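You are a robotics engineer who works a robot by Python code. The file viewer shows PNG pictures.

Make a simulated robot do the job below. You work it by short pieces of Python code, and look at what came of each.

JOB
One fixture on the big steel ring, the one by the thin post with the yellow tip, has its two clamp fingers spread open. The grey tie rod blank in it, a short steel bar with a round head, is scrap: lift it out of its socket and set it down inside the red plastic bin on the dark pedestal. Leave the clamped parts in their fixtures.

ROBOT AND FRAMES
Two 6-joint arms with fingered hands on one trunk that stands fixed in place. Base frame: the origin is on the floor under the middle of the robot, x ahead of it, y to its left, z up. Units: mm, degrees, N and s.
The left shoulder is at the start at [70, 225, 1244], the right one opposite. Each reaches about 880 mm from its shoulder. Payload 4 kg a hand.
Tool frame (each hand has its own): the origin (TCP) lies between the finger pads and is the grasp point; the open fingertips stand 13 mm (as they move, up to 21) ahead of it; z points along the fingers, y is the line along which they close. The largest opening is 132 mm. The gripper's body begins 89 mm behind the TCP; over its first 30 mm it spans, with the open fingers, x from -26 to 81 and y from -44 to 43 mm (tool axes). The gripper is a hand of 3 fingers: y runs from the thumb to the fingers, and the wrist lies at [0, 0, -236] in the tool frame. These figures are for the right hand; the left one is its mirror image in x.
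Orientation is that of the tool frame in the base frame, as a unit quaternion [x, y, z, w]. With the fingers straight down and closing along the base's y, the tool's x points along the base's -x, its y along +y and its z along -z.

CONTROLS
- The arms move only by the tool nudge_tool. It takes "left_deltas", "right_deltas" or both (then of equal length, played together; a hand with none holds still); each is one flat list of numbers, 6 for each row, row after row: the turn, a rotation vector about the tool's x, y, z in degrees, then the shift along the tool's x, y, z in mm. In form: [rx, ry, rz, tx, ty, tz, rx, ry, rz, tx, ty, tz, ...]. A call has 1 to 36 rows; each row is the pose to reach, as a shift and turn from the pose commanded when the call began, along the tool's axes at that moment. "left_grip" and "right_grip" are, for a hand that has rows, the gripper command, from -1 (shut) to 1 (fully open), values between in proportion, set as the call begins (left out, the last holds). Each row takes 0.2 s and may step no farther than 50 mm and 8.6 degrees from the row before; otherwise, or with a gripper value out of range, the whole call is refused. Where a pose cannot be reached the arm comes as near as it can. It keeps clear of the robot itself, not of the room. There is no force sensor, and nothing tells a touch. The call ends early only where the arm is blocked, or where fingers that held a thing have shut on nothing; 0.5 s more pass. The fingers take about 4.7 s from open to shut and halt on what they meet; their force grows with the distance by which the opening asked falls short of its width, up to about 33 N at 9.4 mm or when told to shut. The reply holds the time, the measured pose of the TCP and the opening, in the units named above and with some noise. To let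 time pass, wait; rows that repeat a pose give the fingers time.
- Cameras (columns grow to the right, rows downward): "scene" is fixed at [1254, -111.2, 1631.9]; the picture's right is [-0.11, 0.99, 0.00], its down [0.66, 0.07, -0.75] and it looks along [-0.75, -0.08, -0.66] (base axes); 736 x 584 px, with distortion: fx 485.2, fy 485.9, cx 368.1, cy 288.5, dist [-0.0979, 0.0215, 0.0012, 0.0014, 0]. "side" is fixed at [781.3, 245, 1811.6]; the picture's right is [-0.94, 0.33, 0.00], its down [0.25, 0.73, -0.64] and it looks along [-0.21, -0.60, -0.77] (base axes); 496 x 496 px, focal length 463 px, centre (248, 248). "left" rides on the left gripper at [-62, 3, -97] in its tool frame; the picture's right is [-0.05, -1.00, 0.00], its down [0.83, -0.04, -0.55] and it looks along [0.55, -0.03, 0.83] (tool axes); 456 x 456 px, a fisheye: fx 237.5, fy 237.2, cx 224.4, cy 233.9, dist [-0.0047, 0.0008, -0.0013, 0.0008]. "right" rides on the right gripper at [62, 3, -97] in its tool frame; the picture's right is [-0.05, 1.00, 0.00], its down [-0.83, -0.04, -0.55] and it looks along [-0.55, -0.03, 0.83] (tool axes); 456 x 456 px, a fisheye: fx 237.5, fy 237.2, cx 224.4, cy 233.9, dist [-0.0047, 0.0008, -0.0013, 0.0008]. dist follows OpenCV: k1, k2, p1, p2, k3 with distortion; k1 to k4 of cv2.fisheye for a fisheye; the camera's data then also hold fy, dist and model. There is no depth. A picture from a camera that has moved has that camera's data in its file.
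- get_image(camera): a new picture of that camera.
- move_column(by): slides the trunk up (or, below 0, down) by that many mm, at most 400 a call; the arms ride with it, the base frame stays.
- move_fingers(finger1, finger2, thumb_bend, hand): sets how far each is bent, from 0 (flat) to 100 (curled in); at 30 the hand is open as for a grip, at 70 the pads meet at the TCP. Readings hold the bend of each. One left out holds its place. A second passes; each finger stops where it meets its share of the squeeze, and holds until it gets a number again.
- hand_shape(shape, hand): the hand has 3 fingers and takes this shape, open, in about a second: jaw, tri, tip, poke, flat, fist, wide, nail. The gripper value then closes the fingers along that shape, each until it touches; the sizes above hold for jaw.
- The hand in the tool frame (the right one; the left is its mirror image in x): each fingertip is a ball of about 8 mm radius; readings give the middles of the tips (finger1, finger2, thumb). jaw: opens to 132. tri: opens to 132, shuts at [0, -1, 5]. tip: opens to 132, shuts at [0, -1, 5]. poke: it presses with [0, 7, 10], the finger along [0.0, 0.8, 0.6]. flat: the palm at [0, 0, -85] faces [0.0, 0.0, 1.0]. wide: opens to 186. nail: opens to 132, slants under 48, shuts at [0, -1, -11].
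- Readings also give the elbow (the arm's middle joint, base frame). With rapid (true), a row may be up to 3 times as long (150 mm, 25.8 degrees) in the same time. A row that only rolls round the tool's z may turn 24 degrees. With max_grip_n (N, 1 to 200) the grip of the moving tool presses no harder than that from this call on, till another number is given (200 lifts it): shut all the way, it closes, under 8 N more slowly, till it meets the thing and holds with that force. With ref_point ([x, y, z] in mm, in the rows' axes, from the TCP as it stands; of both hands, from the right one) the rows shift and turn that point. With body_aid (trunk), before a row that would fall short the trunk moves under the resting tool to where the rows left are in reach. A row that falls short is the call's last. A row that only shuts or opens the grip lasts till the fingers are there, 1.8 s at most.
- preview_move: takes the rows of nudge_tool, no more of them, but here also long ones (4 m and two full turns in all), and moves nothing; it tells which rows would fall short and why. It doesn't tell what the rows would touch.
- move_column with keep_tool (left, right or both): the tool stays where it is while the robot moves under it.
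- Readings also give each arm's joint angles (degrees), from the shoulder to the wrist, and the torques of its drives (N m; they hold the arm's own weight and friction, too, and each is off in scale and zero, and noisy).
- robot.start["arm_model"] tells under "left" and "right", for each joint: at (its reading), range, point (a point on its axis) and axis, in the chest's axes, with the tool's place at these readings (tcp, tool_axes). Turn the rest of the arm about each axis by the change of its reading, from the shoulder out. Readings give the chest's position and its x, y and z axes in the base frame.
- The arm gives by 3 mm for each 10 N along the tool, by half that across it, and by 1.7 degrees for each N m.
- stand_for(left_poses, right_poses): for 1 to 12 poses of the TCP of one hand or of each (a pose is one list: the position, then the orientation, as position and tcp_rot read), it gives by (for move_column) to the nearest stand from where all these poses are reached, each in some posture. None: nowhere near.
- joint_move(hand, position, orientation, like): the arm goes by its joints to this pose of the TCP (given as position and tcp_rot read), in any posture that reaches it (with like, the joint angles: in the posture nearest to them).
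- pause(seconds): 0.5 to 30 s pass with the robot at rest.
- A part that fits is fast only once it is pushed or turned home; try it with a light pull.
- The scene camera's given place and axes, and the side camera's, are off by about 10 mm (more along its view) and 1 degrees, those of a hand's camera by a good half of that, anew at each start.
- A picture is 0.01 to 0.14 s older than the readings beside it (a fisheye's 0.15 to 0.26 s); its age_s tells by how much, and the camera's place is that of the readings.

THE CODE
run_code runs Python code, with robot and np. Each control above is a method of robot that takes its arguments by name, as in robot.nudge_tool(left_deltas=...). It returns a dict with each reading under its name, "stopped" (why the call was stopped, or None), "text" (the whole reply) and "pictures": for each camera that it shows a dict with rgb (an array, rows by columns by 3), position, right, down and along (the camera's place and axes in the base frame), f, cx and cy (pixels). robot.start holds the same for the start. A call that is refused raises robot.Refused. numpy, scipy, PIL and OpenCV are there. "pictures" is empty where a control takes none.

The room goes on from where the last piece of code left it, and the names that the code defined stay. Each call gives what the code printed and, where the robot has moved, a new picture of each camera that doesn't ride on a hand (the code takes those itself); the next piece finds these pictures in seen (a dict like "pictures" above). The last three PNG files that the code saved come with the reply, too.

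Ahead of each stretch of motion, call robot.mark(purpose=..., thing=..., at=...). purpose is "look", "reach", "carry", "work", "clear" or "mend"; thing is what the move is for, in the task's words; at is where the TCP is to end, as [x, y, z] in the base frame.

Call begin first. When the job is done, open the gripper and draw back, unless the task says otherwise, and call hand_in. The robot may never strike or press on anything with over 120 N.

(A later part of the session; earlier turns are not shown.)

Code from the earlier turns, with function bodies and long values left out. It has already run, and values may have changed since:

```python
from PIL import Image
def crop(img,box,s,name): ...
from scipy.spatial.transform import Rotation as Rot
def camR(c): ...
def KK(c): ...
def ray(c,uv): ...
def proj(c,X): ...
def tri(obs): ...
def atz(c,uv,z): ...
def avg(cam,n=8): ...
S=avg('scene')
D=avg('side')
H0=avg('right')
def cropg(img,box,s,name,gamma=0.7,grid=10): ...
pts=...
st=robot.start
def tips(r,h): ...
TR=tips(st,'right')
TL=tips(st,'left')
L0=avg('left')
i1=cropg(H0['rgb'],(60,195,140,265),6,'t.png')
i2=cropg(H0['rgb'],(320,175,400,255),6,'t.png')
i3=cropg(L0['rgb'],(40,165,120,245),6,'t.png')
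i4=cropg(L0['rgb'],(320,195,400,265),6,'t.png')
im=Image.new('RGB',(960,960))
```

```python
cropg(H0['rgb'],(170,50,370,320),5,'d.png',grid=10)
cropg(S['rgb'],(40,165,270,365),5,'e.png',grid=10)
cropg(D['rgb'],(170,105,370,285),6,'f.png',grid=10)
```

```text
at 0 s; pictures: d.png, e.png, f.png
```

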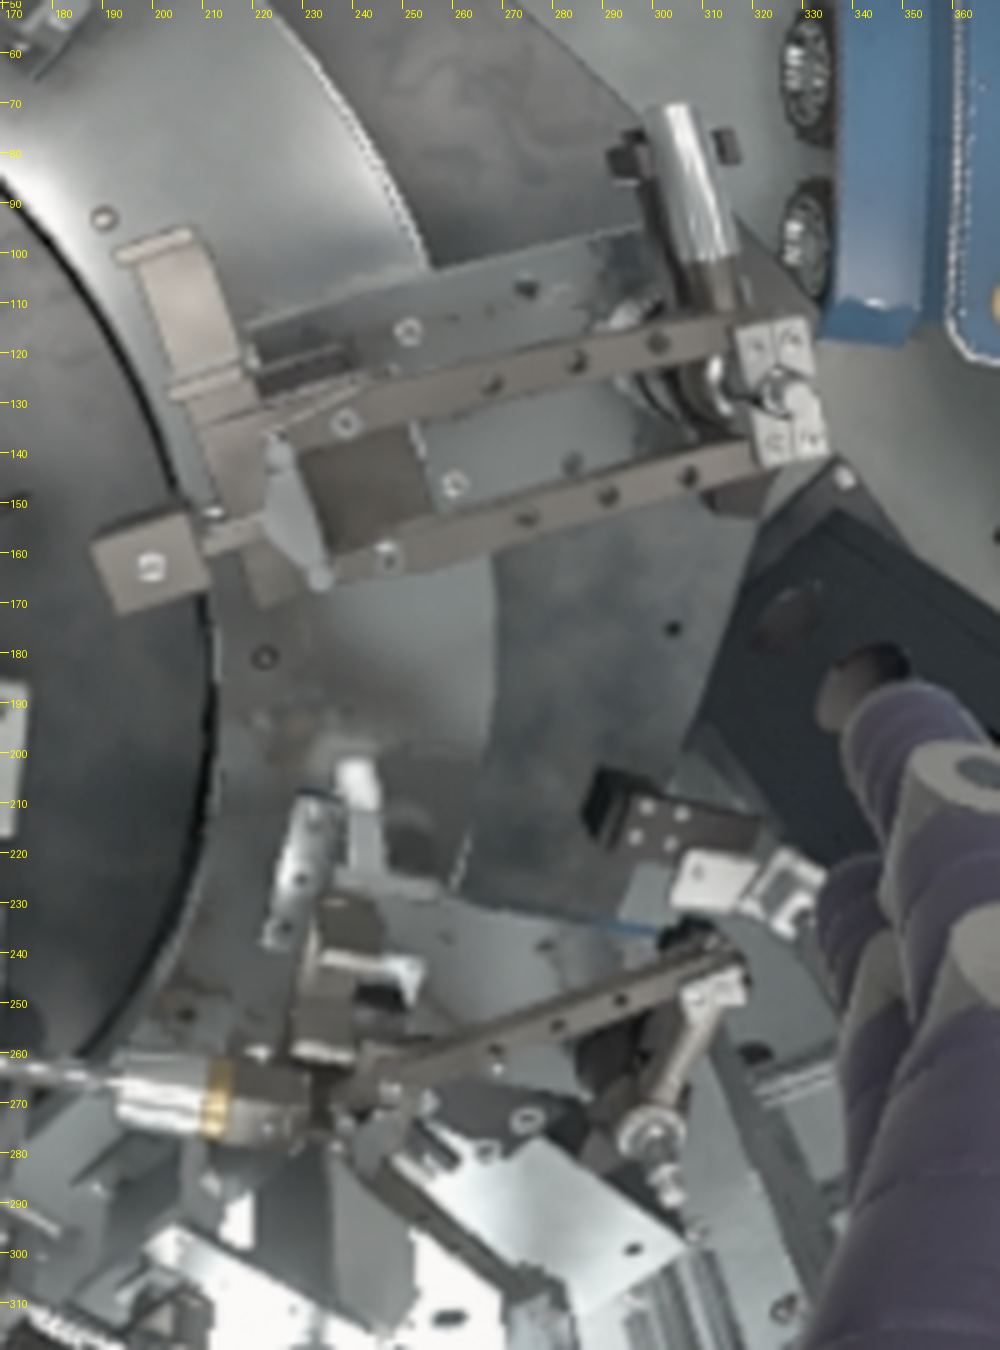

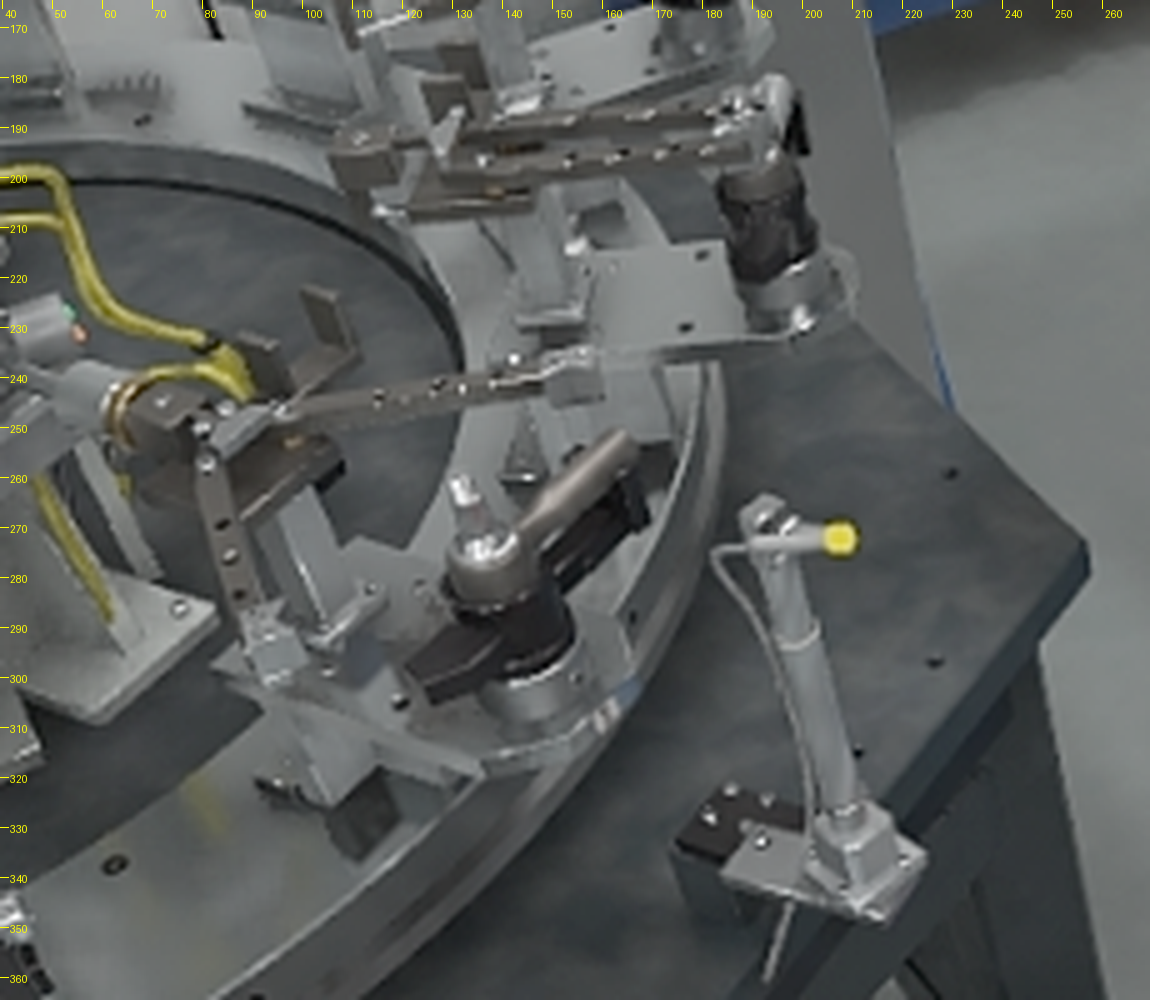

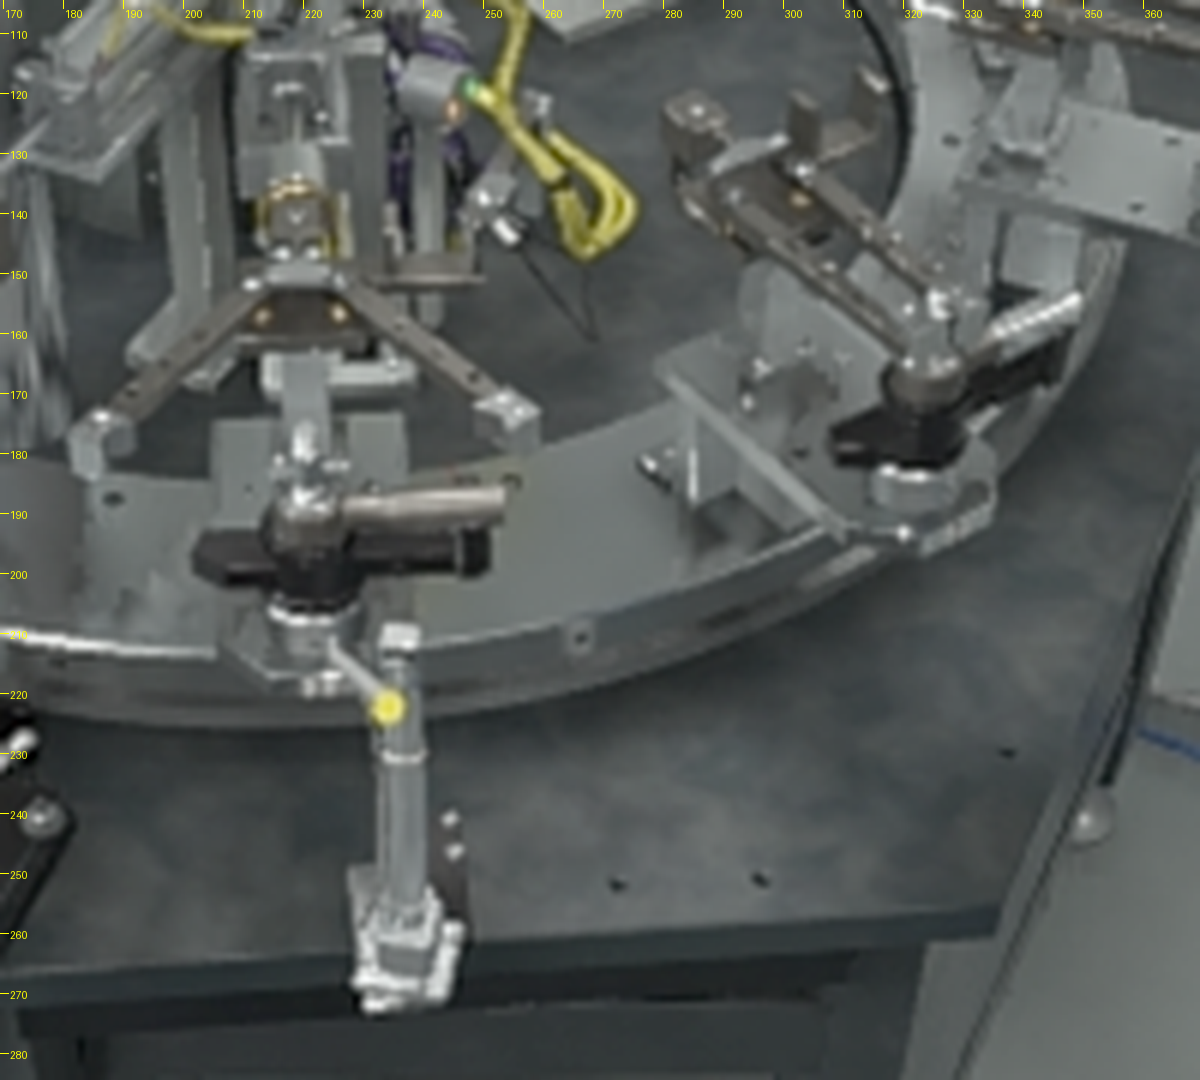

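```python
from scipy.optimize import least_squares
CAM={'S':(S,'S'),'D':(D,'D'),'H0':(H0,'H'),'L0':(L0,'L')}
OBS={
'h1':{'S':(375.3,392.6),'D':(269,407.7),'L0':(361.2,120.8)},
'h2':{'S':(405,416.6),'D':(256.7,444),'L0':(342.3,95)},
'h3':{'S':(430.7,448),'D':(235,479.8),'L0':(326.2,64.7)},
'pA':{'S':(377,357.7),'D':(307,393),'L0':(355.7,155.3)},
'pB':{'S':(264.3,429),'D':(196.7,342)},
'pC':{'S':(479,455.5),'L0':(287,53.8)},
'b1':{'S':(344.7,397.3),'D':(225.5,380.7),'L0':(403.8,99.5)},
'b2':{'S':(292.3,428),'D':(182,355.3),'L0':(432.7,83.7)},
'b3':{'S':(343,501.8),'D':(134.7,420)},
'b4':{'S':(400,463.6),'D':(182,450.7),'L0':(372,33.7)},
'b4b':{'S':(396.5,487.5),'D':(185.7,463.7),'L0':(353.2,39.6)},
't0':{'S':(229.8,259.1),'D':(337.3,229.8)},
't1':{'S':(226.5,297),'D':(296,251)},
't2':{'S':(211,315),'D':(272.3,251.9),'H0':(304.2,175.2)},
'estop':{'D':(377.3,439.5),'L0':(286.3,181.8),'H0':(372.5,110.5)},
'ledg':{'S':(53.2,227),'D':(247.8,119),'H0':(129,194.5)},
'ledo':{'S':(55.3,231),'D':(245,122.7),'H0':(138.5,201.2)},
'nscrew':{'S':(112,192),'D':(285.5,122.8),'H0':(199.9,162.8)},
'bolt1':{'S':(185.5,322.5),'D':(244.4,240.8),'H0':(299,210.6)},
'bolt2':{'S':(192.7,324.3),'D':(245,246.3),'H0':(305.8,212.2)},
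'studtop':{'S':(131,260.5),'D':(220,175.5),'H0':(304,289)},
'headtop':{'S':(136,273.5),'D':(220.5,187),'H0':(300,277)},
'barend':{'S':(164.5,254),'D':(253.5,188.7)},
'yellow':{'S':(207.5,272.1),'D':(234.2,222.2)},
'clampR':{'S':(153.5,236.5),'D':(254,172.3),'H0':(312,248.5)},
'clampL':{'S':(94,291),'D':(186,175)},
'posttop':{'S':(192,265.5),'D':(236.2,210)},
}
KNOWN=[('S',TR[0],(137,104.8),1),('S',TR[1],(131.8,108.5),1),('S',TR[2],(73.7,105.7),1),
('D',TR[0],(320.5,72.5),1),('D',TR[1],(311.8,74.3),1),('D',TR[2],(293.2,46.7),1),
('S',TL[0],(658,216),1),('S',TL[1],(652.8,208.8),1),('S',TL[2],(566.7,204.5),1),('D',TL[2],(398.5,464),1.5),
('H0',TR[0],(351.5,199.7),2.5),('H0',TR[1],(345,233.5),2.5),('H0',TR[2],(103.5,227.5),2.5),
('L0',TL[0],(74.5,191.5),2.5),('L0',TL[1],(84.5,228.5),2.5),('L0',TL[2],(352.5,225),2.5)]
def adj(c,p):
    R=camR(c); R2=R@Rot.from_rotvec(np.radians(p[:3])).as_matrix()
    d=dict(c); d['position']=np.array(c['position'])+R@p[3:6]; d['right'],d['down'],d['along']=R2.T; return d
G=['S','D','H','L']
def BA(verbose=True):
    names=list(OBS)
    X0=np.array([tri([(CAM[c][0],uv) for c,uv in OBS[n].items()])[0] for n in names])
    def res(x,show=False):
        cs={k:adj(c,x[6*G.index(g):6*G.index(g)+6]) for k,(c,g) in CAM.items()}
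        X=x[24:].reshape(-1,3); r=[]
        for n,Xi in zip(names,X):
            e=[proj(cs[c],Xi)[0]-uv for c,uv in OBS[n].items()]
            if show: print(n,Xi,dict(zip(OBS[n],[tuple(np.round(a,1).tolist()) for a in e])))
            r+=list(np.ravel(e)/0.6)
        for c,Xk,uv,s in KNOWN:
            e=proj(cs[c],Xk)[0]-uv
            if show: print('K',c,e)
            r+=list(e/s)
        for i,g in enumerate(G):
            k=1 if g in 'SD' else .6
            r+=list(x[6*i:6*i+6]/(k*np.array([1,1,1,10,10,18])))
        return np.array(r)
    s=least_squares(res,np.r_[np.zeros(24),X0.ravel()],loss='soft_l1',f_scale=2,x_scale='jac')
    if verbose: res(s.x,True)
    corr={g:s.x[6*i:6*i+6] for i,g in enumerate(G)}
    print({g:np.round(v,2).tolist() for g,v in corr.items()})
    return corr,dict(zip(names,s.x[24:].reshape(-1,3)))
corr,PT=BA()
```

```text
h1 [ 592.1 -149.7  694.6] {'S': (-0.0, -0.0), 'D': (-0.0, 0.1), 'L0': (0.0, 0.0)}
h2 [648.8 -78.6 694.1] {'S': (0.1, 0.1), 'D': (0.0, 0.0), 'L0': (0.1, 0.1)}
h3 [720.  -21.6 694.5] {'S': (-0.1, -0.1), 'D': (0.0, 0.0), 'L0': (-0.1, -0.1)}
pA [ 490.  -154.2  696. ] {'S': (-0.0, -0.2), 'D': (-0.3, -0.1), 'L0': (-0.3, 0.0)}
pB [ 714.6 -380.7  695.4] {'S': (-0.2, -0.2), 'D': (-0.0, 0.3)}
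pC [726.3  80.8 691.4] {'S': (0.1, 0.1), 'L0': (0.1, 0.1)}
b1 [ 681.7 -206.8  793.7] {'S': (0.4, 0.5), 'D': (0.0, -0.1), 'L0': (0.4, 0.5)}
b2 [ 762.9 -300.   795.7] {'S': (-0.4, -0.4), 'D': (-0.1, 0.5), 'L0': (-0.2, -0.2)}
b3 [ 896.8 -182.9  795.3] {'S': (0.0, 0.0), 'D': (0.0, -0.1)}
b4 [813.9 -87.8 793.7] {'S': (0.3, 0.1), 'D': (-0.2, -0.3), 'L0': (-0.1, 0.2)}
b4b [815.4 -89.1 697.6] {'S': (-0.2, -0.1), 'D': (0.1, -0.2), 'L0': (-0.4, -0.5)}
t0 [ 184.9 -617.6  714.3] {'S': (0.0, 0.0), 'D': (0.0, -0.1)}
t1 [ 345.8 -575.9  716.9] {'S': (0.0, 0.0), 'D': (0.0, -0.0)}
t2 [ 416.5 -595.6  717.3] {'S': (0.0, -0.0), 'D': (0.0, 0.0), 'H0': (-0.0, 0.0)}
estop [224.3 -93.4 261.4] {'D': (-0.1, 0.1), 'L0': (0.3, -0.2), 'H0': (0.2, -0.4)}
ledg [ 360.4 -993.6  928.1] {'S': (0.1, 0.2), 'D': (0.1, -0.2), 'H0': (-0.0, 0.1)}
ledo [ 376.1 -977.2  928.2] {'S': (0.2, 0.2), 'D': (-0.0, -0.3), 'H0': (-0.1, 0.1)}
nscrew [ 292.4 -841.9  996.7] {'S': (-0.2, 0.2), 'D': (-0.1, -0.3), 'H0': (0.2, -0.1)}
bolt1 [ 498.4 -620.2  772.5] {'S': (0.3, -0.2), 'D': (-0.0, 0.1), 'H0': (-0.4, 0.2)}
bolt2 [ 503.3 -599.7  773.1] {'S': (0.3, 0.1), 'D': (0.0, -0.2), 'H0': (-0.2, 0.1)}
studtop [ 550.1 -661.7 1005.5] {'S': (-0.1, -0.4), 'D': (-0.1, 0.6), 'H0': (-0.1, 0.0)}
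headtop [ 550.6 -661.3  969.3] {'S': (0.2, 0.2), 'D': (-0.0, -0.5), 'H0': (0.0, -0.0)}
barend [ 464.  -639.   954.8] {'S': (-0.0, -0.1), 'D': (0.0, 0.1)}
yellow [ 564.1 -493.3 1001.6] {'S': (0.0, 0.0), 'D': (0.0, -0.1)}
clampR [ 455.5 -658.2  994.9] {'S': (-0.3, 0.1), 'D': (0.2, 0.1), 'H0': (0.2, -0.0)}
clampL [ 632.6 -705.3  992.8] {'S': (-0.4, -0.5), 'D': (0.0, 1.2)}
posttop [ 546.5 -532.5 1000.3] {'S': (0.0, 0.0), 'D': (0.0, -0.0)}
K S [-0.5  0.1]
K S [-0.3  0.5]
K S [ 0.3 -0.2]
K D [-0.1  0.1]
K D [-0.2 -0.2]
K D [ 0.5 -0.2]
K S [-0.1  0.5]
K S [-0.4  0.2]
K S [ 0.7 -0.3]
K D [ 1.1 -0.4]
K H0 [ 0.6 -1. ]
K H0 [-0.1  0.6]
K H0 [0.6 0.4]
K L0 [-0.4 -0.4]
K L0 [ 0.7 -0.4]
K L0 [1. 1.]
{'S': [-1.47, 1.2, -0.47, -10.29, -0.34, 9.71], 'D': [0.66, -0.45, -0.17, 6.08, 2.91, -2.09], 'H': [0.13, -0.61, -0.26, 0.99, 4.95, -10.54], 'L': [-0.11, 0.14, -0.6, 5.21, 3.03, 5.41]}
at 0 s; pictures: none, as the robot has not moved
```

```python
Sc,Dc,Hc,Lc=adj(S,corr['S']),adj(D,corr['D']),adj(H0,corr['H']),adj(L0,corr['L'])
def totool(r,h,X): return Rot.from_quat(r[h+'_tcp_rot']).inv().apply(np.array(X)-r[h+'_position'])
for n,a,b in [('th1',(589,180.3),(381,279)),('th2',(574.7,196.7),(370.5,232.7)),('f1',(664,190.4),(29,238)),('f2',(662.9,207.8),(54,196.3))]:
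    X,e=tri([(Sc,a),(Lc,b)]); print(n,totool(st,'left',X),e)
head=PT['headtop'].copy(); u=PT['barend']-head; u[2]=0; u/=np.linalg.norm(u); n_=np.array([u[1],-u[0],0])
def loc(X): d=np.array(X)-head; return np.array([d@u,d@n_,X[2]])
print(u*100,n_*100)
for nm,o in {'armR hole3':[(Sc,(127,241.5)),(Dc,(248.5,167.3)),(Hc,(293.7,249.5))],
 'armR hole1':[(Sc,(115.5,244)),(Dc,(237.5,159.5)),(Hc,(268.5,259.5))],
 'pivR':[(Sc,(95.5,246.5)),(Dc,(225.5,151.5)),(Hc,(247.5,267.5))],
 'pivL':[(Sc,(81,257)),(Dc,(211.3,151.8))],
 'cable':[(Sc,(182,275)),(Dc,(224.5,212))]}.items():
    X,e=tri(o); print(nm,X,loc(X),e)
for uv in [(248.5,172),(254,169),(259.5,172.8),(254.7,175.7)]: print('blk D',loc(atz(Dc,uv,995)))
for uv in [(305.7,247.3),(317.5,243),(318.8,250),(312.5,250.5),(307.5,254)]: print('blk H',loc(atz(Hc,uv,995)))
for uv in [(147.5,236),(157.5,233.7),(158.7,238),(148.5,240)]: print('blk S',loc(atz(Sc,uv,995)))
print([ (k,loc(PT[k])) for k in ['yellow','posttop','barend','clampL']])
def pose(p,xhead,tilt=0,tdir=0):
    R0=Rot.from_euler('z',xhead-180,degrees=True)*Rot.from_quat([0,1,0,0])
    ax=np.array([np.sin(np.radians(tdir)),-np.cos(np.radians(tdir)),0])
    return np.array(p,float),Rot.from_rotvec(ax*np.radians(tilt))*R0
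def pl(P_): return list(map(float,P_[0]))+list(map(float,P_[1].as_quat()))
for t in [0,10,15,18,20,22,25,28]:
    P_=pose([789,-194,715],20,t,0)
    print(t,P_[1].apply([0,0,100]),robot.stand_for(right_poses=[pl(P_)])['text'])
```

```text
th1 [ -9.7 -57.7 -48.1] [0.6, 0.6]
th2 [ -9.  -71.  -16.8] [0.1, 0.1]
f1 [-19.   59.2 -47.6] [0.5, 0.5]
f2 [-18.9  70.4 -16.5] [0.4, 0.4]
[-96.9  24.9   0. ] [24.9 96.9  0. ]
armR hole3 [ 464.1 -700.2  987.1] [ 74.1 -59.3 987.1] [16.1, 7.4, 9.7]
armR hole1 [ 480.  -736.7  987.1] [ 49.7 -90.6 987.1] [1.4, 2.5, 1.3]
pivR [ 498.6 -776.   989.3] [  21.9 -124.1  989.3] [1.5, 2.2, 1.4]
pivL [ 540.1 -784.1  993.8] [ -20.3 -121.6  993.8] [1.1, 1.1]
cable [ 573.9 -542.5  995.7] [  7.  120.8 995.7] [2.1, 2.1]
blk D [ 77.6 -23.4 995. ]
blk D [ 93.4 -34.6 995. ]
blk D [106.9 -17.8 995. ]
blk D [ 93.  -7. 995.]
blk H [ 93.2 -34.4 995. ]
blk H [106.4 -15.6 995. ]
blk H [ 92.1  -6.2 995. ]
blk H [ 88.8 -18.2 995. ]
blk H [ 79.5 -24.7 995. ]
blk S [ 90.1 -34.  995. ]
blk S [104.9 -18.3 995. ]
blk S [ 92.9  -5.6 995. ]
blk S [ 79.  -22.3 995. ]
[('yellow', array([  28.8,  166. , 1001.6])), ('posttop', array([  36. ,  123.7, 1000.3])), ('barend', array([ 89.4,  -0. , 954.8])), ('clampL', array([-90.3, -22.2, 992.8]))]
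0 [   0.    0. -100.] by: None
10 [ 17.4  -0.  -98.5] by: None
15 [ 25.9   0.  -96.6] by: None
18 [ 30.9   0.  -95.1] by: None
20 [ 34.2  -0.  -94. ] by: None
22 [ 37.5   0.  -92.7] by: None
25 [ 42.3  -0.  -90.6] by: None
28 [ 46.9   0.  -88.3] by: -300.0
at 0 s; pictures: scene, side
```

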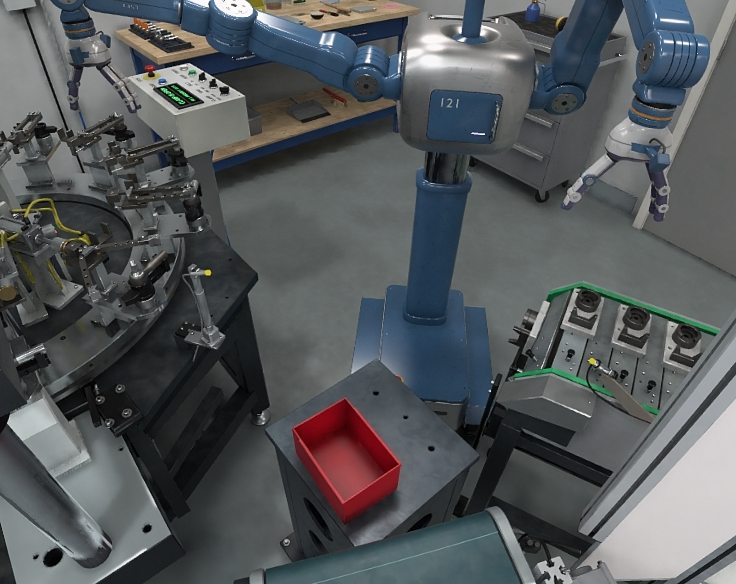

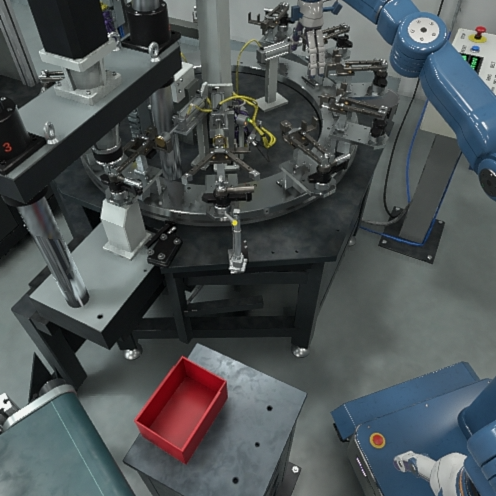

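```python
def row(cur,tgt):
    p0,R0=cur;p,R=tgt
    return list(map(float,np.r_[np.degrees((R0.inv()*R).as_rotvec()),R0.inv().apply(p-p0)]))
curR=(np.array(st['right_position']),Rot.from_quat(st['right_tcp_rot']))
for x in [680,690,700,705,710,715]:
    rows=row(curR,pose([500,-550,1150],170))+row(curR,pose([x,-200,1008],180))
    print(x,robot.preview_move(right_deltas=rows)['text'])
for nm,o in {'convyellow':[(Sc,(592,361)),(Lc,(209,59))],'green1':[(Sc,(508,377)),(Lc,(259,106))],'green2':[(Sc,(550,297)),(Lc,(198,213))],'part1':[(Sc,(589,298)),(Lc,(171,189))]}.items():
    print(nm,tri(o))
cropg(S['rgb'],(470,250,736,470),4,'a.png',grid=20)
```

```text
680 right hand would fall short: row 1, 2 (row 1: joint 1 at its end (1 is at the shoulder); short by 330.0 mm and 10.0 degrees; another posture of the arm reaches the last pose; with body_aid the robot looks for a place from which the rows are in reach)
right fingertips at the last pose, as now bent (base frame): [[666.0, -127.0, 995.0], [690.0, -127.0, 995.0], [678.0, -276.0, 998.0]]
690 right hand would fall short: row 1, 2 (row 1: joint 1 at its end (1 is at the shoulder); short by 330.0 mm and 10.0 degrees; another posture of the arm reaches the last pose; with body_aid the robot looks for a place from which the rows are in reach)
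right fingertips at the last pose, as now bent (base frame): [[676.0, -127.0, 995.0], [700.0, -127.0, 995.0], [688.0, -276.0, 998.0]]
700 right hand would fall short: row 1, 2 (row 1: joint 1 at its end (1 is at the shoulder); short by 330.0 mm and 10.0 degrees; another posture of the arm reaches the last pose; with body_aid the robot looks for a place from which the rows are in reach)
right fingertips at the last pose, as now bent (base frame): [[686.0, -127.0, 995.0], [710.0, -127.0, 995.0], [698.0, -276.0, 998.0]]
705 right hand would fall short: row 1, 2 (row 1: joint 1 at its end (1 is at the shoulder); short by 330.0 mm and 10.0 degrees; another posture of the arm reaches the last pose; with body_aid the robot looks for a place from which the rows are in reach)
right fingertips at the last pose, as now bent (base frame): [[691.0, -127.0, 995.0], [715.0, -127.0, 995.0], [703.0, -276.0, 998.0]]
710 right hand would fall short: row 1, 2 (row 1: joint 1 at its end (1 is at the shoulder); short by 330.0 mm and 10.0 degrees; another posture of the arm reaches the last pose; with body_aid the robot looks for a place from which the rows are in reach)
right fingertips at the last pose, as now bent (base frame): [[696.0, -127.0, 995.0], [720.0, -127.0, 995.0], [708.0, -276.0, 999.0]]
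715 right hand would fall short: row 1, 2 (row 1: joint 1 at its end (1 is at the shoulder); short by 330.0 mm and 10.0 degrees; another posture of the arm reaches the last pose; with body_aid the robot looks for a place from which the rows are in reach)
right fingertips at the last pose, as now bent (base frame): [[701.0, -127.0, 995.0], [725.0, -127.0, 995.0], [713.0, -276.0, 999.0]]
convyellow (array([655.9, 249.1, 940.9]), [0.8, 0.8])
green1 (array([579.6, 144.1, 772.6]), [5.7, 5.7])
green2 (array([318. , 273. , 786.1]), [1.2, 1.2])
part1 (array([424.6, 315.2, 888.6]), [0.9, 0.9])
at 0 s; pictures: scene, side, a.png
```

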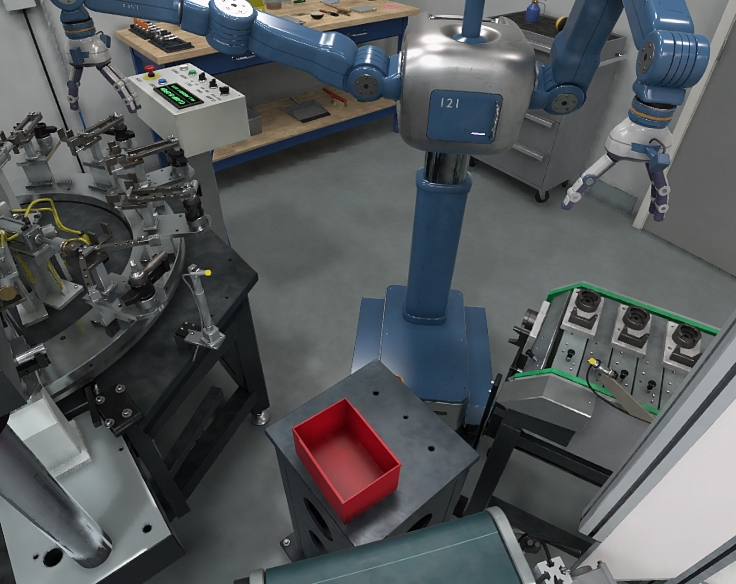

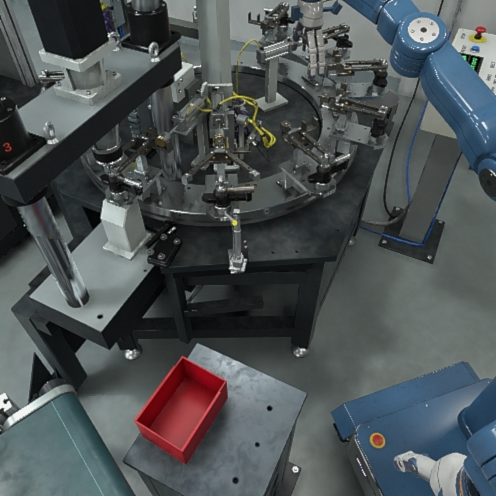

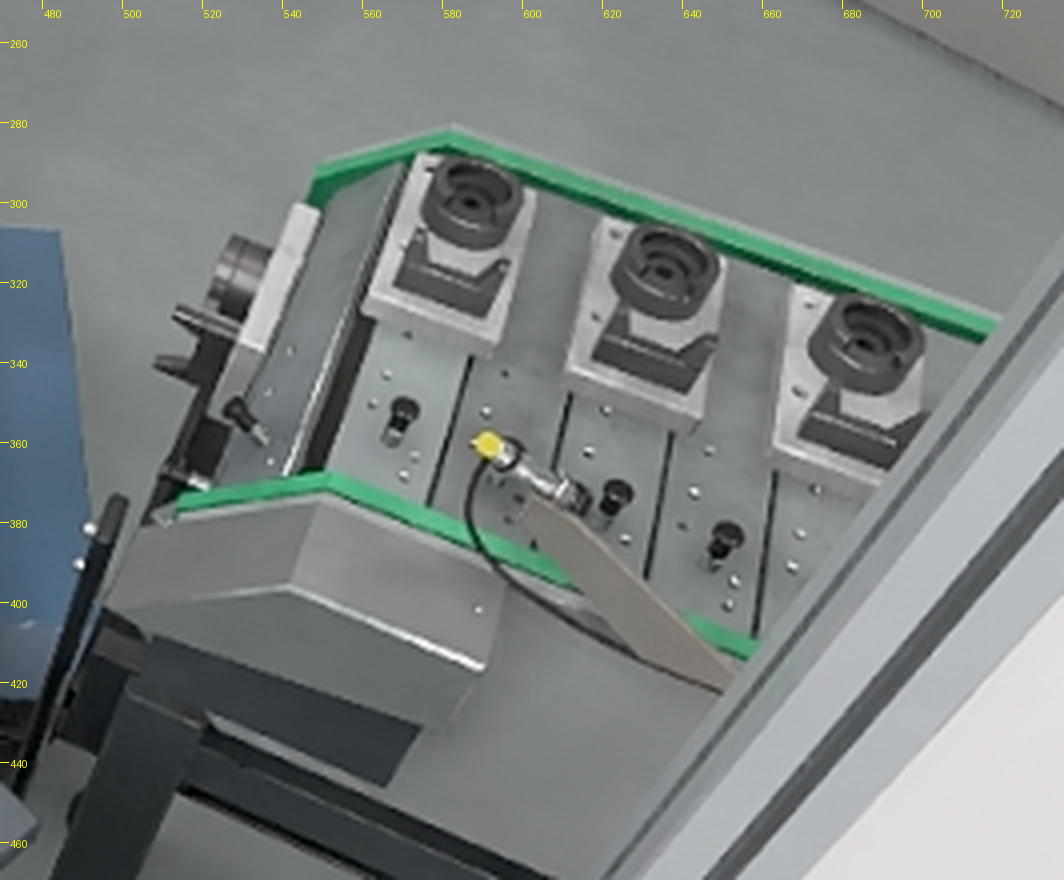

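```python
AM=st['arm_model']
CH=np.array(st['chest position']); CA=np.array(st['chest axes']).T
def fk(q,h='right',dz=0,full=False):
    m=AM[h]; R=np.eye(3); t=np.zeros(3); pts=[]
    for i in range(7):
        a=np.array(m['axis'][i]); p=np.array(m['point'][i])
        pts.append(R@p+t)
        if np.linalg.norm(a)<.5: continue
        Ri=Rot.from_rotvec(a/np.linalg.norm(a)*np.radians(q[i]-m['at'][i])).as_matrix()
        t=R@(p-Ri@p)+t; R=R@Ri
    c=CH+CA[:,2]*dz
    P=CA@(R@np.array(m['tcp'])+t)+c; Rt=CA@R@np.array(m['tool_axes']).T
    if full: return P,Rot.from_matrix(Rt),np.array(pts)@CA.T+c
    return P,Rot.from_matrix(Rt)
q0=np.array(st['right_joint angles'])
a=fk(q0,full=True); print(a[0],a[1].as_matrix()*100,a[2]); print(st['right_position'],st['right_elbow'])
a=fk(st['left_joint angles'],'left',full=True); print(a[0],a[1].as_matrix()*100,a[2]); print(st['left_position'],st['left_elbow'])
curL=(np.array(st['left_position']),Rot.from_quat(st['left_tcp_rot']))
for x in [680,690,700,705,710,715,730]:
    print(x,robot.preview_move(left_deltas=row(curL,pose([x,225,1008],180)))['text'])
```

```text
[ 243.5 -804.2 1216.5] [[-100.     0.1    1.7]
 [   0.1  100.     0.7]
 [  -1.7    0.7 -100. ]] [[  70.7 -155.4 1244. ]
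 [  70.7 -225.4 1244.1]
 [  78.4 -314.8 1280.2]
 [ 125.6 -523.6 1358. ]
 [ 144.2 -621.  1395.2]
 [ 239.5 -805.9 1452.9]
 [ 240.4 -805.5 1397.9]]
[266.6, -804.7, 1212.4] [124.8, -521.8, 1360.5]
[ 524.5  224.7 1214.5] [[-100.     0.     1.6]
 [   0.   100.    -0. ]
 [  -1.6   -0.  -100. ]] [[  70.7  154.6 1244. ]
 [  70.7  224.6 1244. ]
 [ 105.   224.7 1334.5]
 [ 213.3  224.7 1534.9]
 [ 318.9  224.7 1527. ]
 [ 520.9  224.7 1450.8]
 [ 521.7  224.7 1395.8]]
[546.9, 224.7, 1204.6] [210.9, 228.7, 1536.6]
680 every row is in reach
left fingertips at the last pose, as now bent (base frame): [[690.0, 299.0, 1004.0], [666.0, 299.0, 1004.0], [678.0, 150.0, 1005.0]]
690 every row is in reach
left fingertips at the last pose, as now bent (base frame): [[700.0, 299.0, 1004.0], [676.0, 299.0, 1004.0], [688.0, 150.0, 1005.0]]
700 every row is in reach
left fingertips at the last pose, as now bent (base frame): [[710.0, 299.0, 1004.0], [686.0, 299.0, 1004.0], [698.0, 150.0, 1005.0]]
705 every row is in reach
left fingertips at the last pose, as now bent (base frame): [[715.0, 299.0, 1004.0], [691.0, 299.0, 1004.0], [703.0, 150.0, 1005.0]]
710 every row is in reach
left fingertips at the last pose, as now bent (base frame): [[720.0, 299.0, 1004.0], [696.0, 299.0, 1004.0], [708.0, 150.0, 1005.0]]
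715 every row is in reach
left fingertips at the last pose, as now bent (base frame): [[725.0, 299.0, 1004.0], [701.0, 299.0, 1004.0], [713.0, 150.0, 1005.0]]
730 left hand would fall short: row 1 (row 1: the arm is stretched; short by 23.0 mm and 0.0 degrees; no clear posture reaches the last pose from here; it does with the tool turned by [0.0, -15.0, 0.0] degrees about the base axes; with body_aid the robot looks for a place from which the rows are in reach)
left fingertips at the last pose, as now bent (base frame): [[740.0, 299.0, 1004.0], [716.0, 299.0, 1004.0], [728.0, 150.0, 1005.0]]
at 0 s; pictures: scene, side
```

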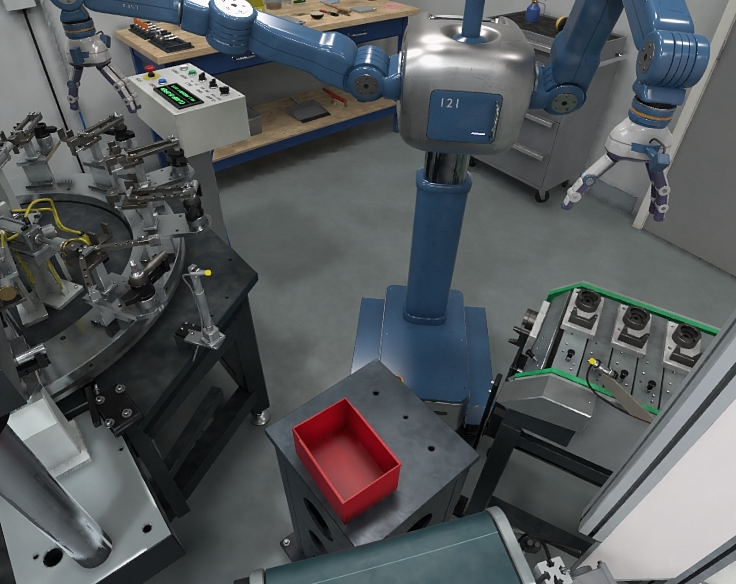

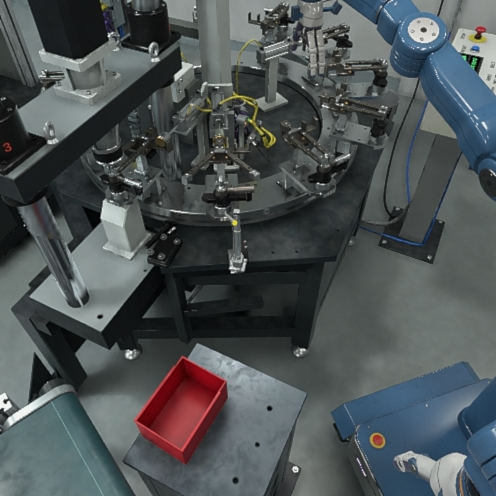

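```python
from PIL import ImageDraw
Rl=Rot.from_rotvec([0,0.0187,0])
def overlay(c,sets,box,s,name,gamma=.8):
    im=cropg(c['rgb'],box,s,name,gamma=gamma,grid=20); d=ImageDraw.Draw(im)
    for X,col in sets:
        for uv in proj(c,X):
            x,y=(uv[0]-box[0]+.5)*s,(uv[1]-box[1]+.5)*s
            d.ellipse([x-2,y-2,x+2,y+2],fill=col)
    im.save(name)
A=np.vstack([np.vstack([fk(st[h+'_joint angles'],h,full=True)[2],fk(st[h+'_joint angles'],h)[0]]) for h in ['right','left']])
ax=np.array([A[3]+CA@np.array(AM['right']['axis'][3])*k for k in range(0,80,10)]+[A[1]+CA@np.array(AM['right']['axis'][1])*k for k in range(0,70,10)]+[A[5]+CA@np.array(AM['right']['axis'][5])*k for k in range(0,60,10)])
A2=np.vstack([A,ax])
print(Rl.apply(A[[7,15]]))
overlay(Sc,[(A2,'red'),(Rl.apply(A2),'lime')],(0,0,736,300),2,'a.png')
overlay(Dc,[(A2,'red'),(Rl.apply(A2),'lime')],(270,0,496,230),4,'b.png')
```

```text
[[ 266.2 -804.2 1211.8]
 [ 547.1  224.7 1204.4]]
at 0 s; pictures: a.png, b.png
```

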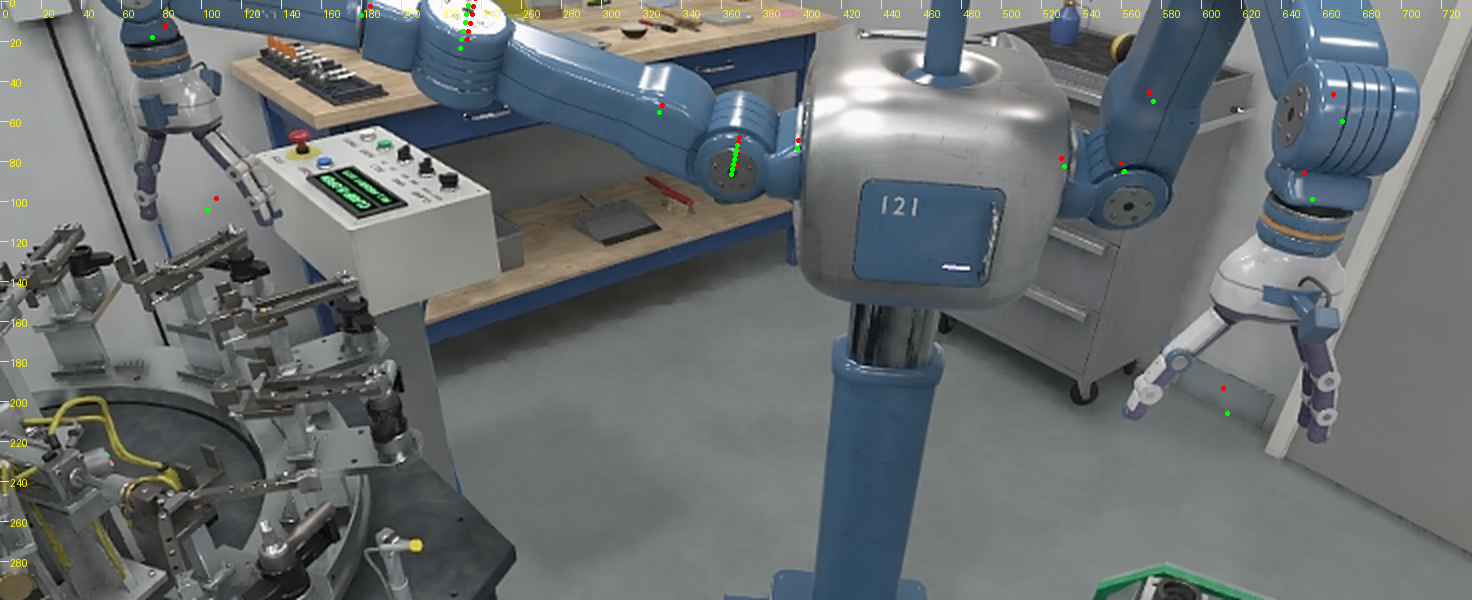

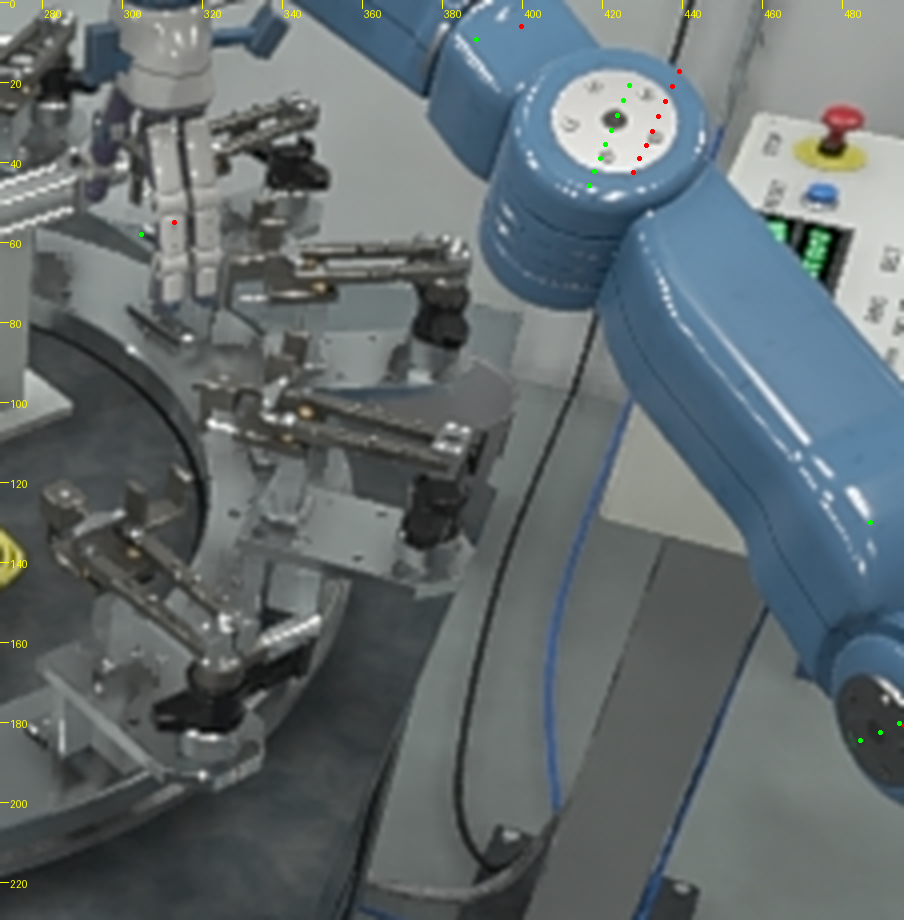

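```python
for p in [[718,225,1008],[722,225,1008],[726,225,1008],[735,225,1008],[745,225,1008],[780,225,1008],[700,225,900],[710,225,900],[720,225,900],[690,225,850],[700,225,850],[710,225,850]]:
    print(p,robot.preview_move(left_deltas=row(curL,pose(p,180)))['text'].split('\n')[0][:150])
i1=cropg(S['rgb'],(50,0,150,120),7,'t.png');i2=cropg(D['rgb'],(270,0,360,90),7,'t.png')
im=Image.new('RGB',(1330,840));im.paste(i1,(0,0));im.paste(i2,(700,0));im.save('a.png')
cropg(S['rgb'],(560,80,700,230),6,'b.png')
```

```text
[718, 225, 1008] left hand would fall short: row 1 (row 1: the arm is stretched; short by 5.0 mm and 0.0 degrees; no clear posture reaches the last pose from here; it 
[722, 225, 1008] left hand would fall short: row 1 (row 1: the arm is stretched; short by 11.0 mm and 0.0 degrees; no clear posture reaches the last pose from here; it
[726, 225, 1008] left hand would fall short: row 1 (row 1: the arm is stretched; short by 16.0 mm and 0.0 degrees; no clear posture reaches the last pose from here; it
[735, 225, 1008] left hand would fall short: row 1 (row 1: the arm is stretched; short by 30.0 mm and 0.0 degrees; no clear posture reaches the last pose from here; it
[745, 225, 1008] left hand would fall short: row 1 (row 1: the arm is stretched; short by 44.0 mm and 0.0 degrees; no clear posture reaches the last pose from here; it
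[780, 225, 1008] left hand would fall short: row 1 (row 1: the arm is stretched; short by 88.0 mm and 0.0 degrees; no clear posture reaches the last pose from here; it
[700, 225, 900] every row is in reach
[710, 225, 900] left hand would fall short: row 1 (row 1: the arm is stretched; short by 8.0 mm and 0.0 degrees; the last pose is in reach with the trunk moved by -50
[720, 225, 900] left hand would fall short: row 1 (row 1: the arm is stretched; short by 22.0 mm and 0.0 degrees; no clear posture reaches the last pose from here; it
[690, 225, 850] every row is in reach
[700, 225, 850] left hand would fall short: row 1 (row 1: the arm is stretched; short by 6.0 mm and 0.0 degrees; the last pose is in reach with the trunk moved by -50
[710, 225, 850] left hand would fall short: row 1 (row 1: the arm is stretched; short by 23.0 mm and 0.0 degrees; the last pose is in reach with the trunk moved by -1
at 0 s; pictures: scene, side, t.png, a.png, b.png
```

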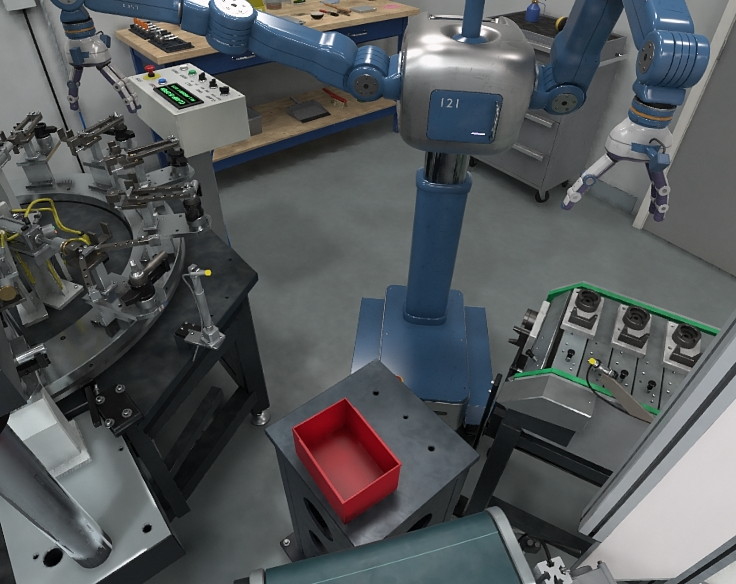

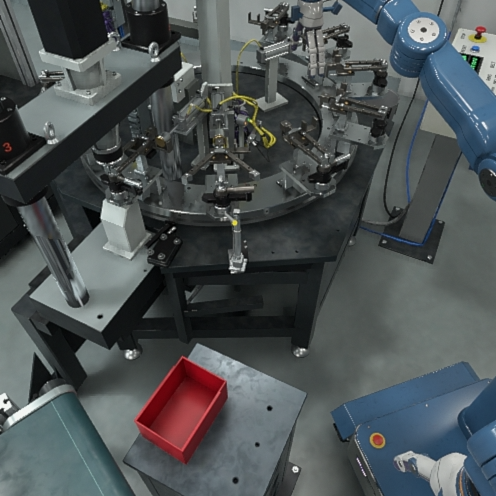

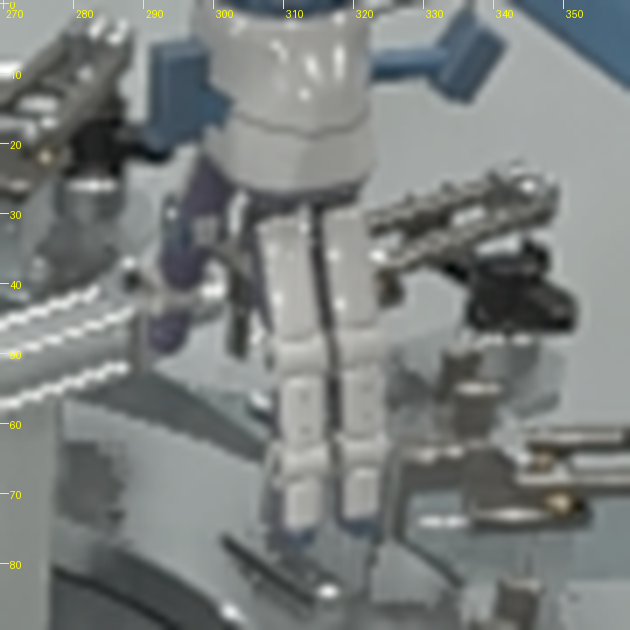

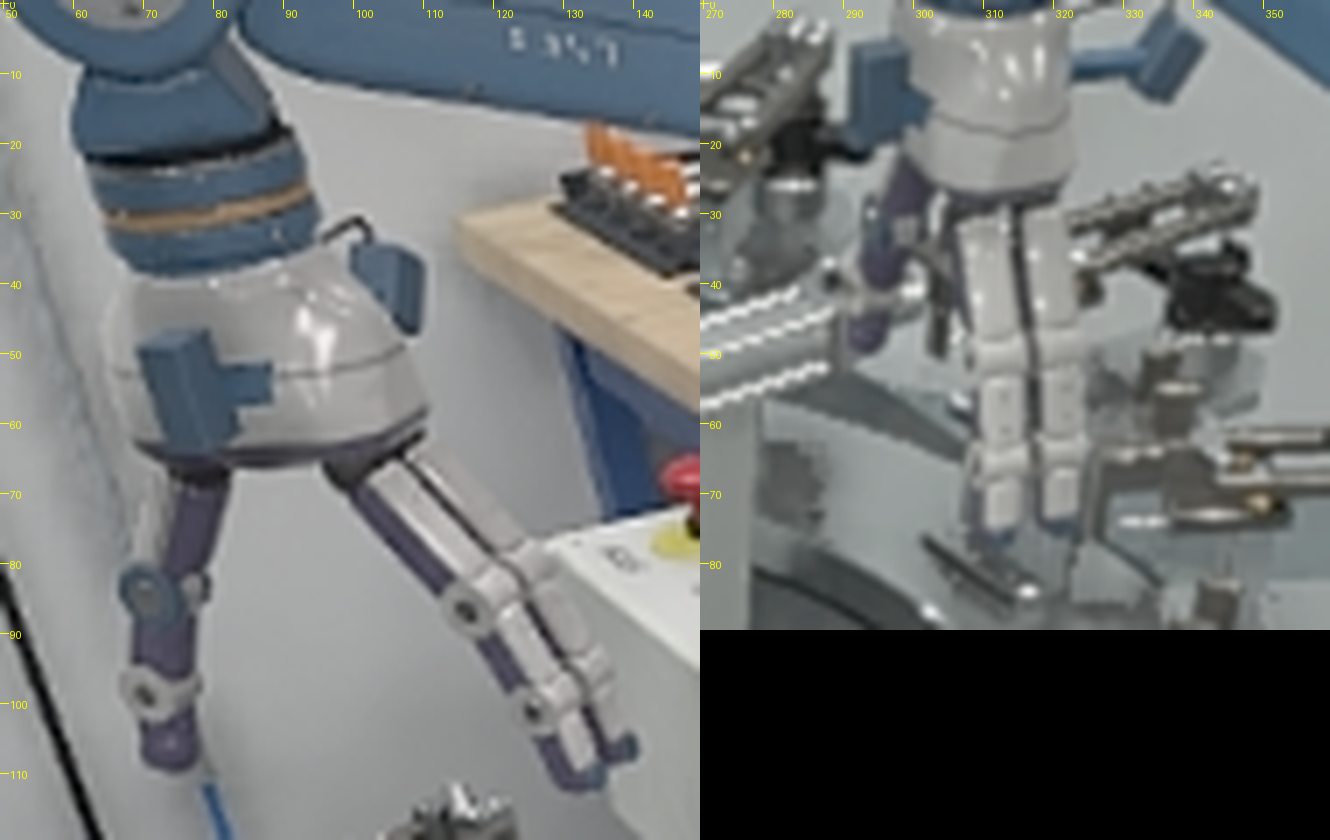

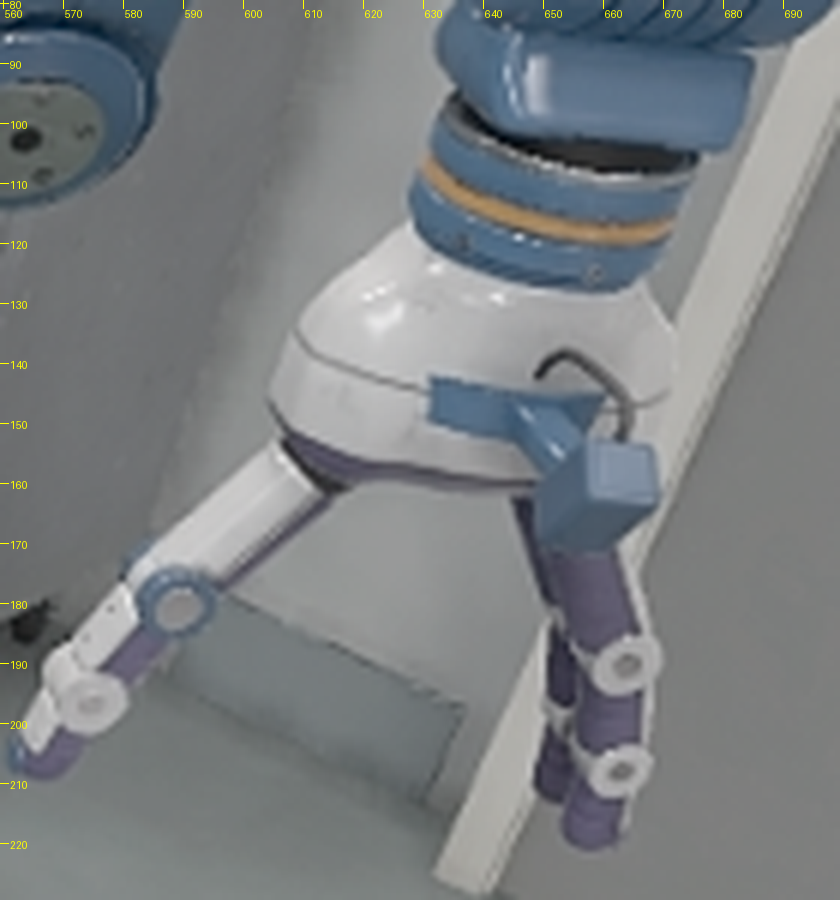

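```python
for nm,a,b in [('blk top',(74,48),(294,6.5)),('blk bot',(77.5,63),(293,19.5))]:
    X,e=tri([(Sc,a),(Dc,b)]); print(nm,totool(st,'right',X),e)
LL=np.array([52,33.6,22.]);A0=np.array([36,21.3,8.6]);B0=np.array([28,-90.])
def chain(s,k):
    a=np.radians(A0-k*s); return np.vstack([B0,B0+np.cumsum(np.c_[LL*np.sin(a),LL*np.cos(a)],0)])
def rf(x):
    k=x[:3]; zs=[chain(s,k)[-1,1] for s in np.linspace(0,1,41)]
    return np.r_[chain(1,k)[-1]-[8,5],max(zs)-13,(chain(x[3],k)[-1]-[102,-13])*.5,(k[2]-k[1]-.7*(k[1]-k[0]))*.05]
s=least_squares(rf,[28,43,54,-.5]); KF=s.x[:3]; print(s.x,s.fun,chain(1,KF))
from scipy.optimize import brentq
def fchain(w): return chain(brentq(lambda s:chain(s,KF)[-1,0]-(w/2+8),-.5,1.2),KF)
print(fchain(19),fchain(35),fchain(50))
def seg(a,b,r,n): return [np.r_[np.array(a)+(np.array(b)-np.array(a))*t,r] for t in np.linspace(0,1,n)]
def handS(w):
    c=fchain(w);o=[]
    for x,sg in [(12,1),(-12,1),(0,-1)]:
        p=[np.array([x,sg*y,z]) for y,z in c]
        o+=seg(p[0],p[1],11,8)+seg(p[1],p[2],10,5)+seg(p[2],p[3],8.3,3)
    for z in [-97,-108,-120]:
        for x in [-14,0,14]:
            for y in np.linspace(-34,34,7): o.append([x,y,z,13])
    o+=seg([0,0,-140],[0,0,-190],38,4)
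    for y in [-5,9]:
        o+=seg([30,y,-105],[73,y,-105],8,5)+seg([70,y,-95],[70,y,-110],8,3)
    for y in [-5,5]:
        for x in [-35,-45]: o+=seg([x,y,-92],[x,y,-120],7,5)
    return np.array(o,float)
# blank in its own frame: origin head centre on bar axis, x=u, z up
partS=np.array(seg([25,0,0],[82,0,0],9.7,8)+[[10*np.cos(a),10*np.sin(a),z,7.5] for a in np.arange(8)*np.pi/4 for z in(-7,7)]+seg([0,0,20],[0,0,45],7,3))
bc=(PT['b1']+PT['b2']+PT['b3']+PT['b4'])/4
ba=(PT['b4']-PT['b1']+PT['b3']-PT['b2'])/2; bb=(PT['b1']-PT['b2']+PT['b4']-PT['b3'])/2
print(bc,np.linalg.norm(ba),np.linalg.norm(bb),np.degrees(np.arctan2(ba[1],ba[0])),np.degrees(np.arctan2(bb[1],bb[0])))
```

```text
blk top [ -41.8    4.8 -135.3] [0.2, 0.2]
blk bot [ -40.6    0.8 -104.4] [0.5, 0.5]
[24.3 45.3 59.5 -0.5] [-0.2  0.5 -1.3  0.2  0.2 -0. ] [[ 28.  -90. ]
 [ 38.6 -39.1]
 [ 24.9  -8.4]
 [  7.8   5.5]]
[[ 28.  -90. ]
 [ 41.9 -39.9]
 [ 32.1  -7.8]
 [ 17.5   8.7]] [[ 28.  -90. ]
 [ 44.5 -40.7]
 [ 37.9  -7.7]
 [ 25.5  10.4]] [[ 28.  -90. ]
 [ 46.8 -41.5]
 [ 43.2  -8.1]
 [ 33.   11.4]]
[ 788.8 -194.4  794.6] 177.92517637495655 124.89019633656861 41.58607506276035 131.06458154392854
at 0 s; pictures: none, as the robot has not moved
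```

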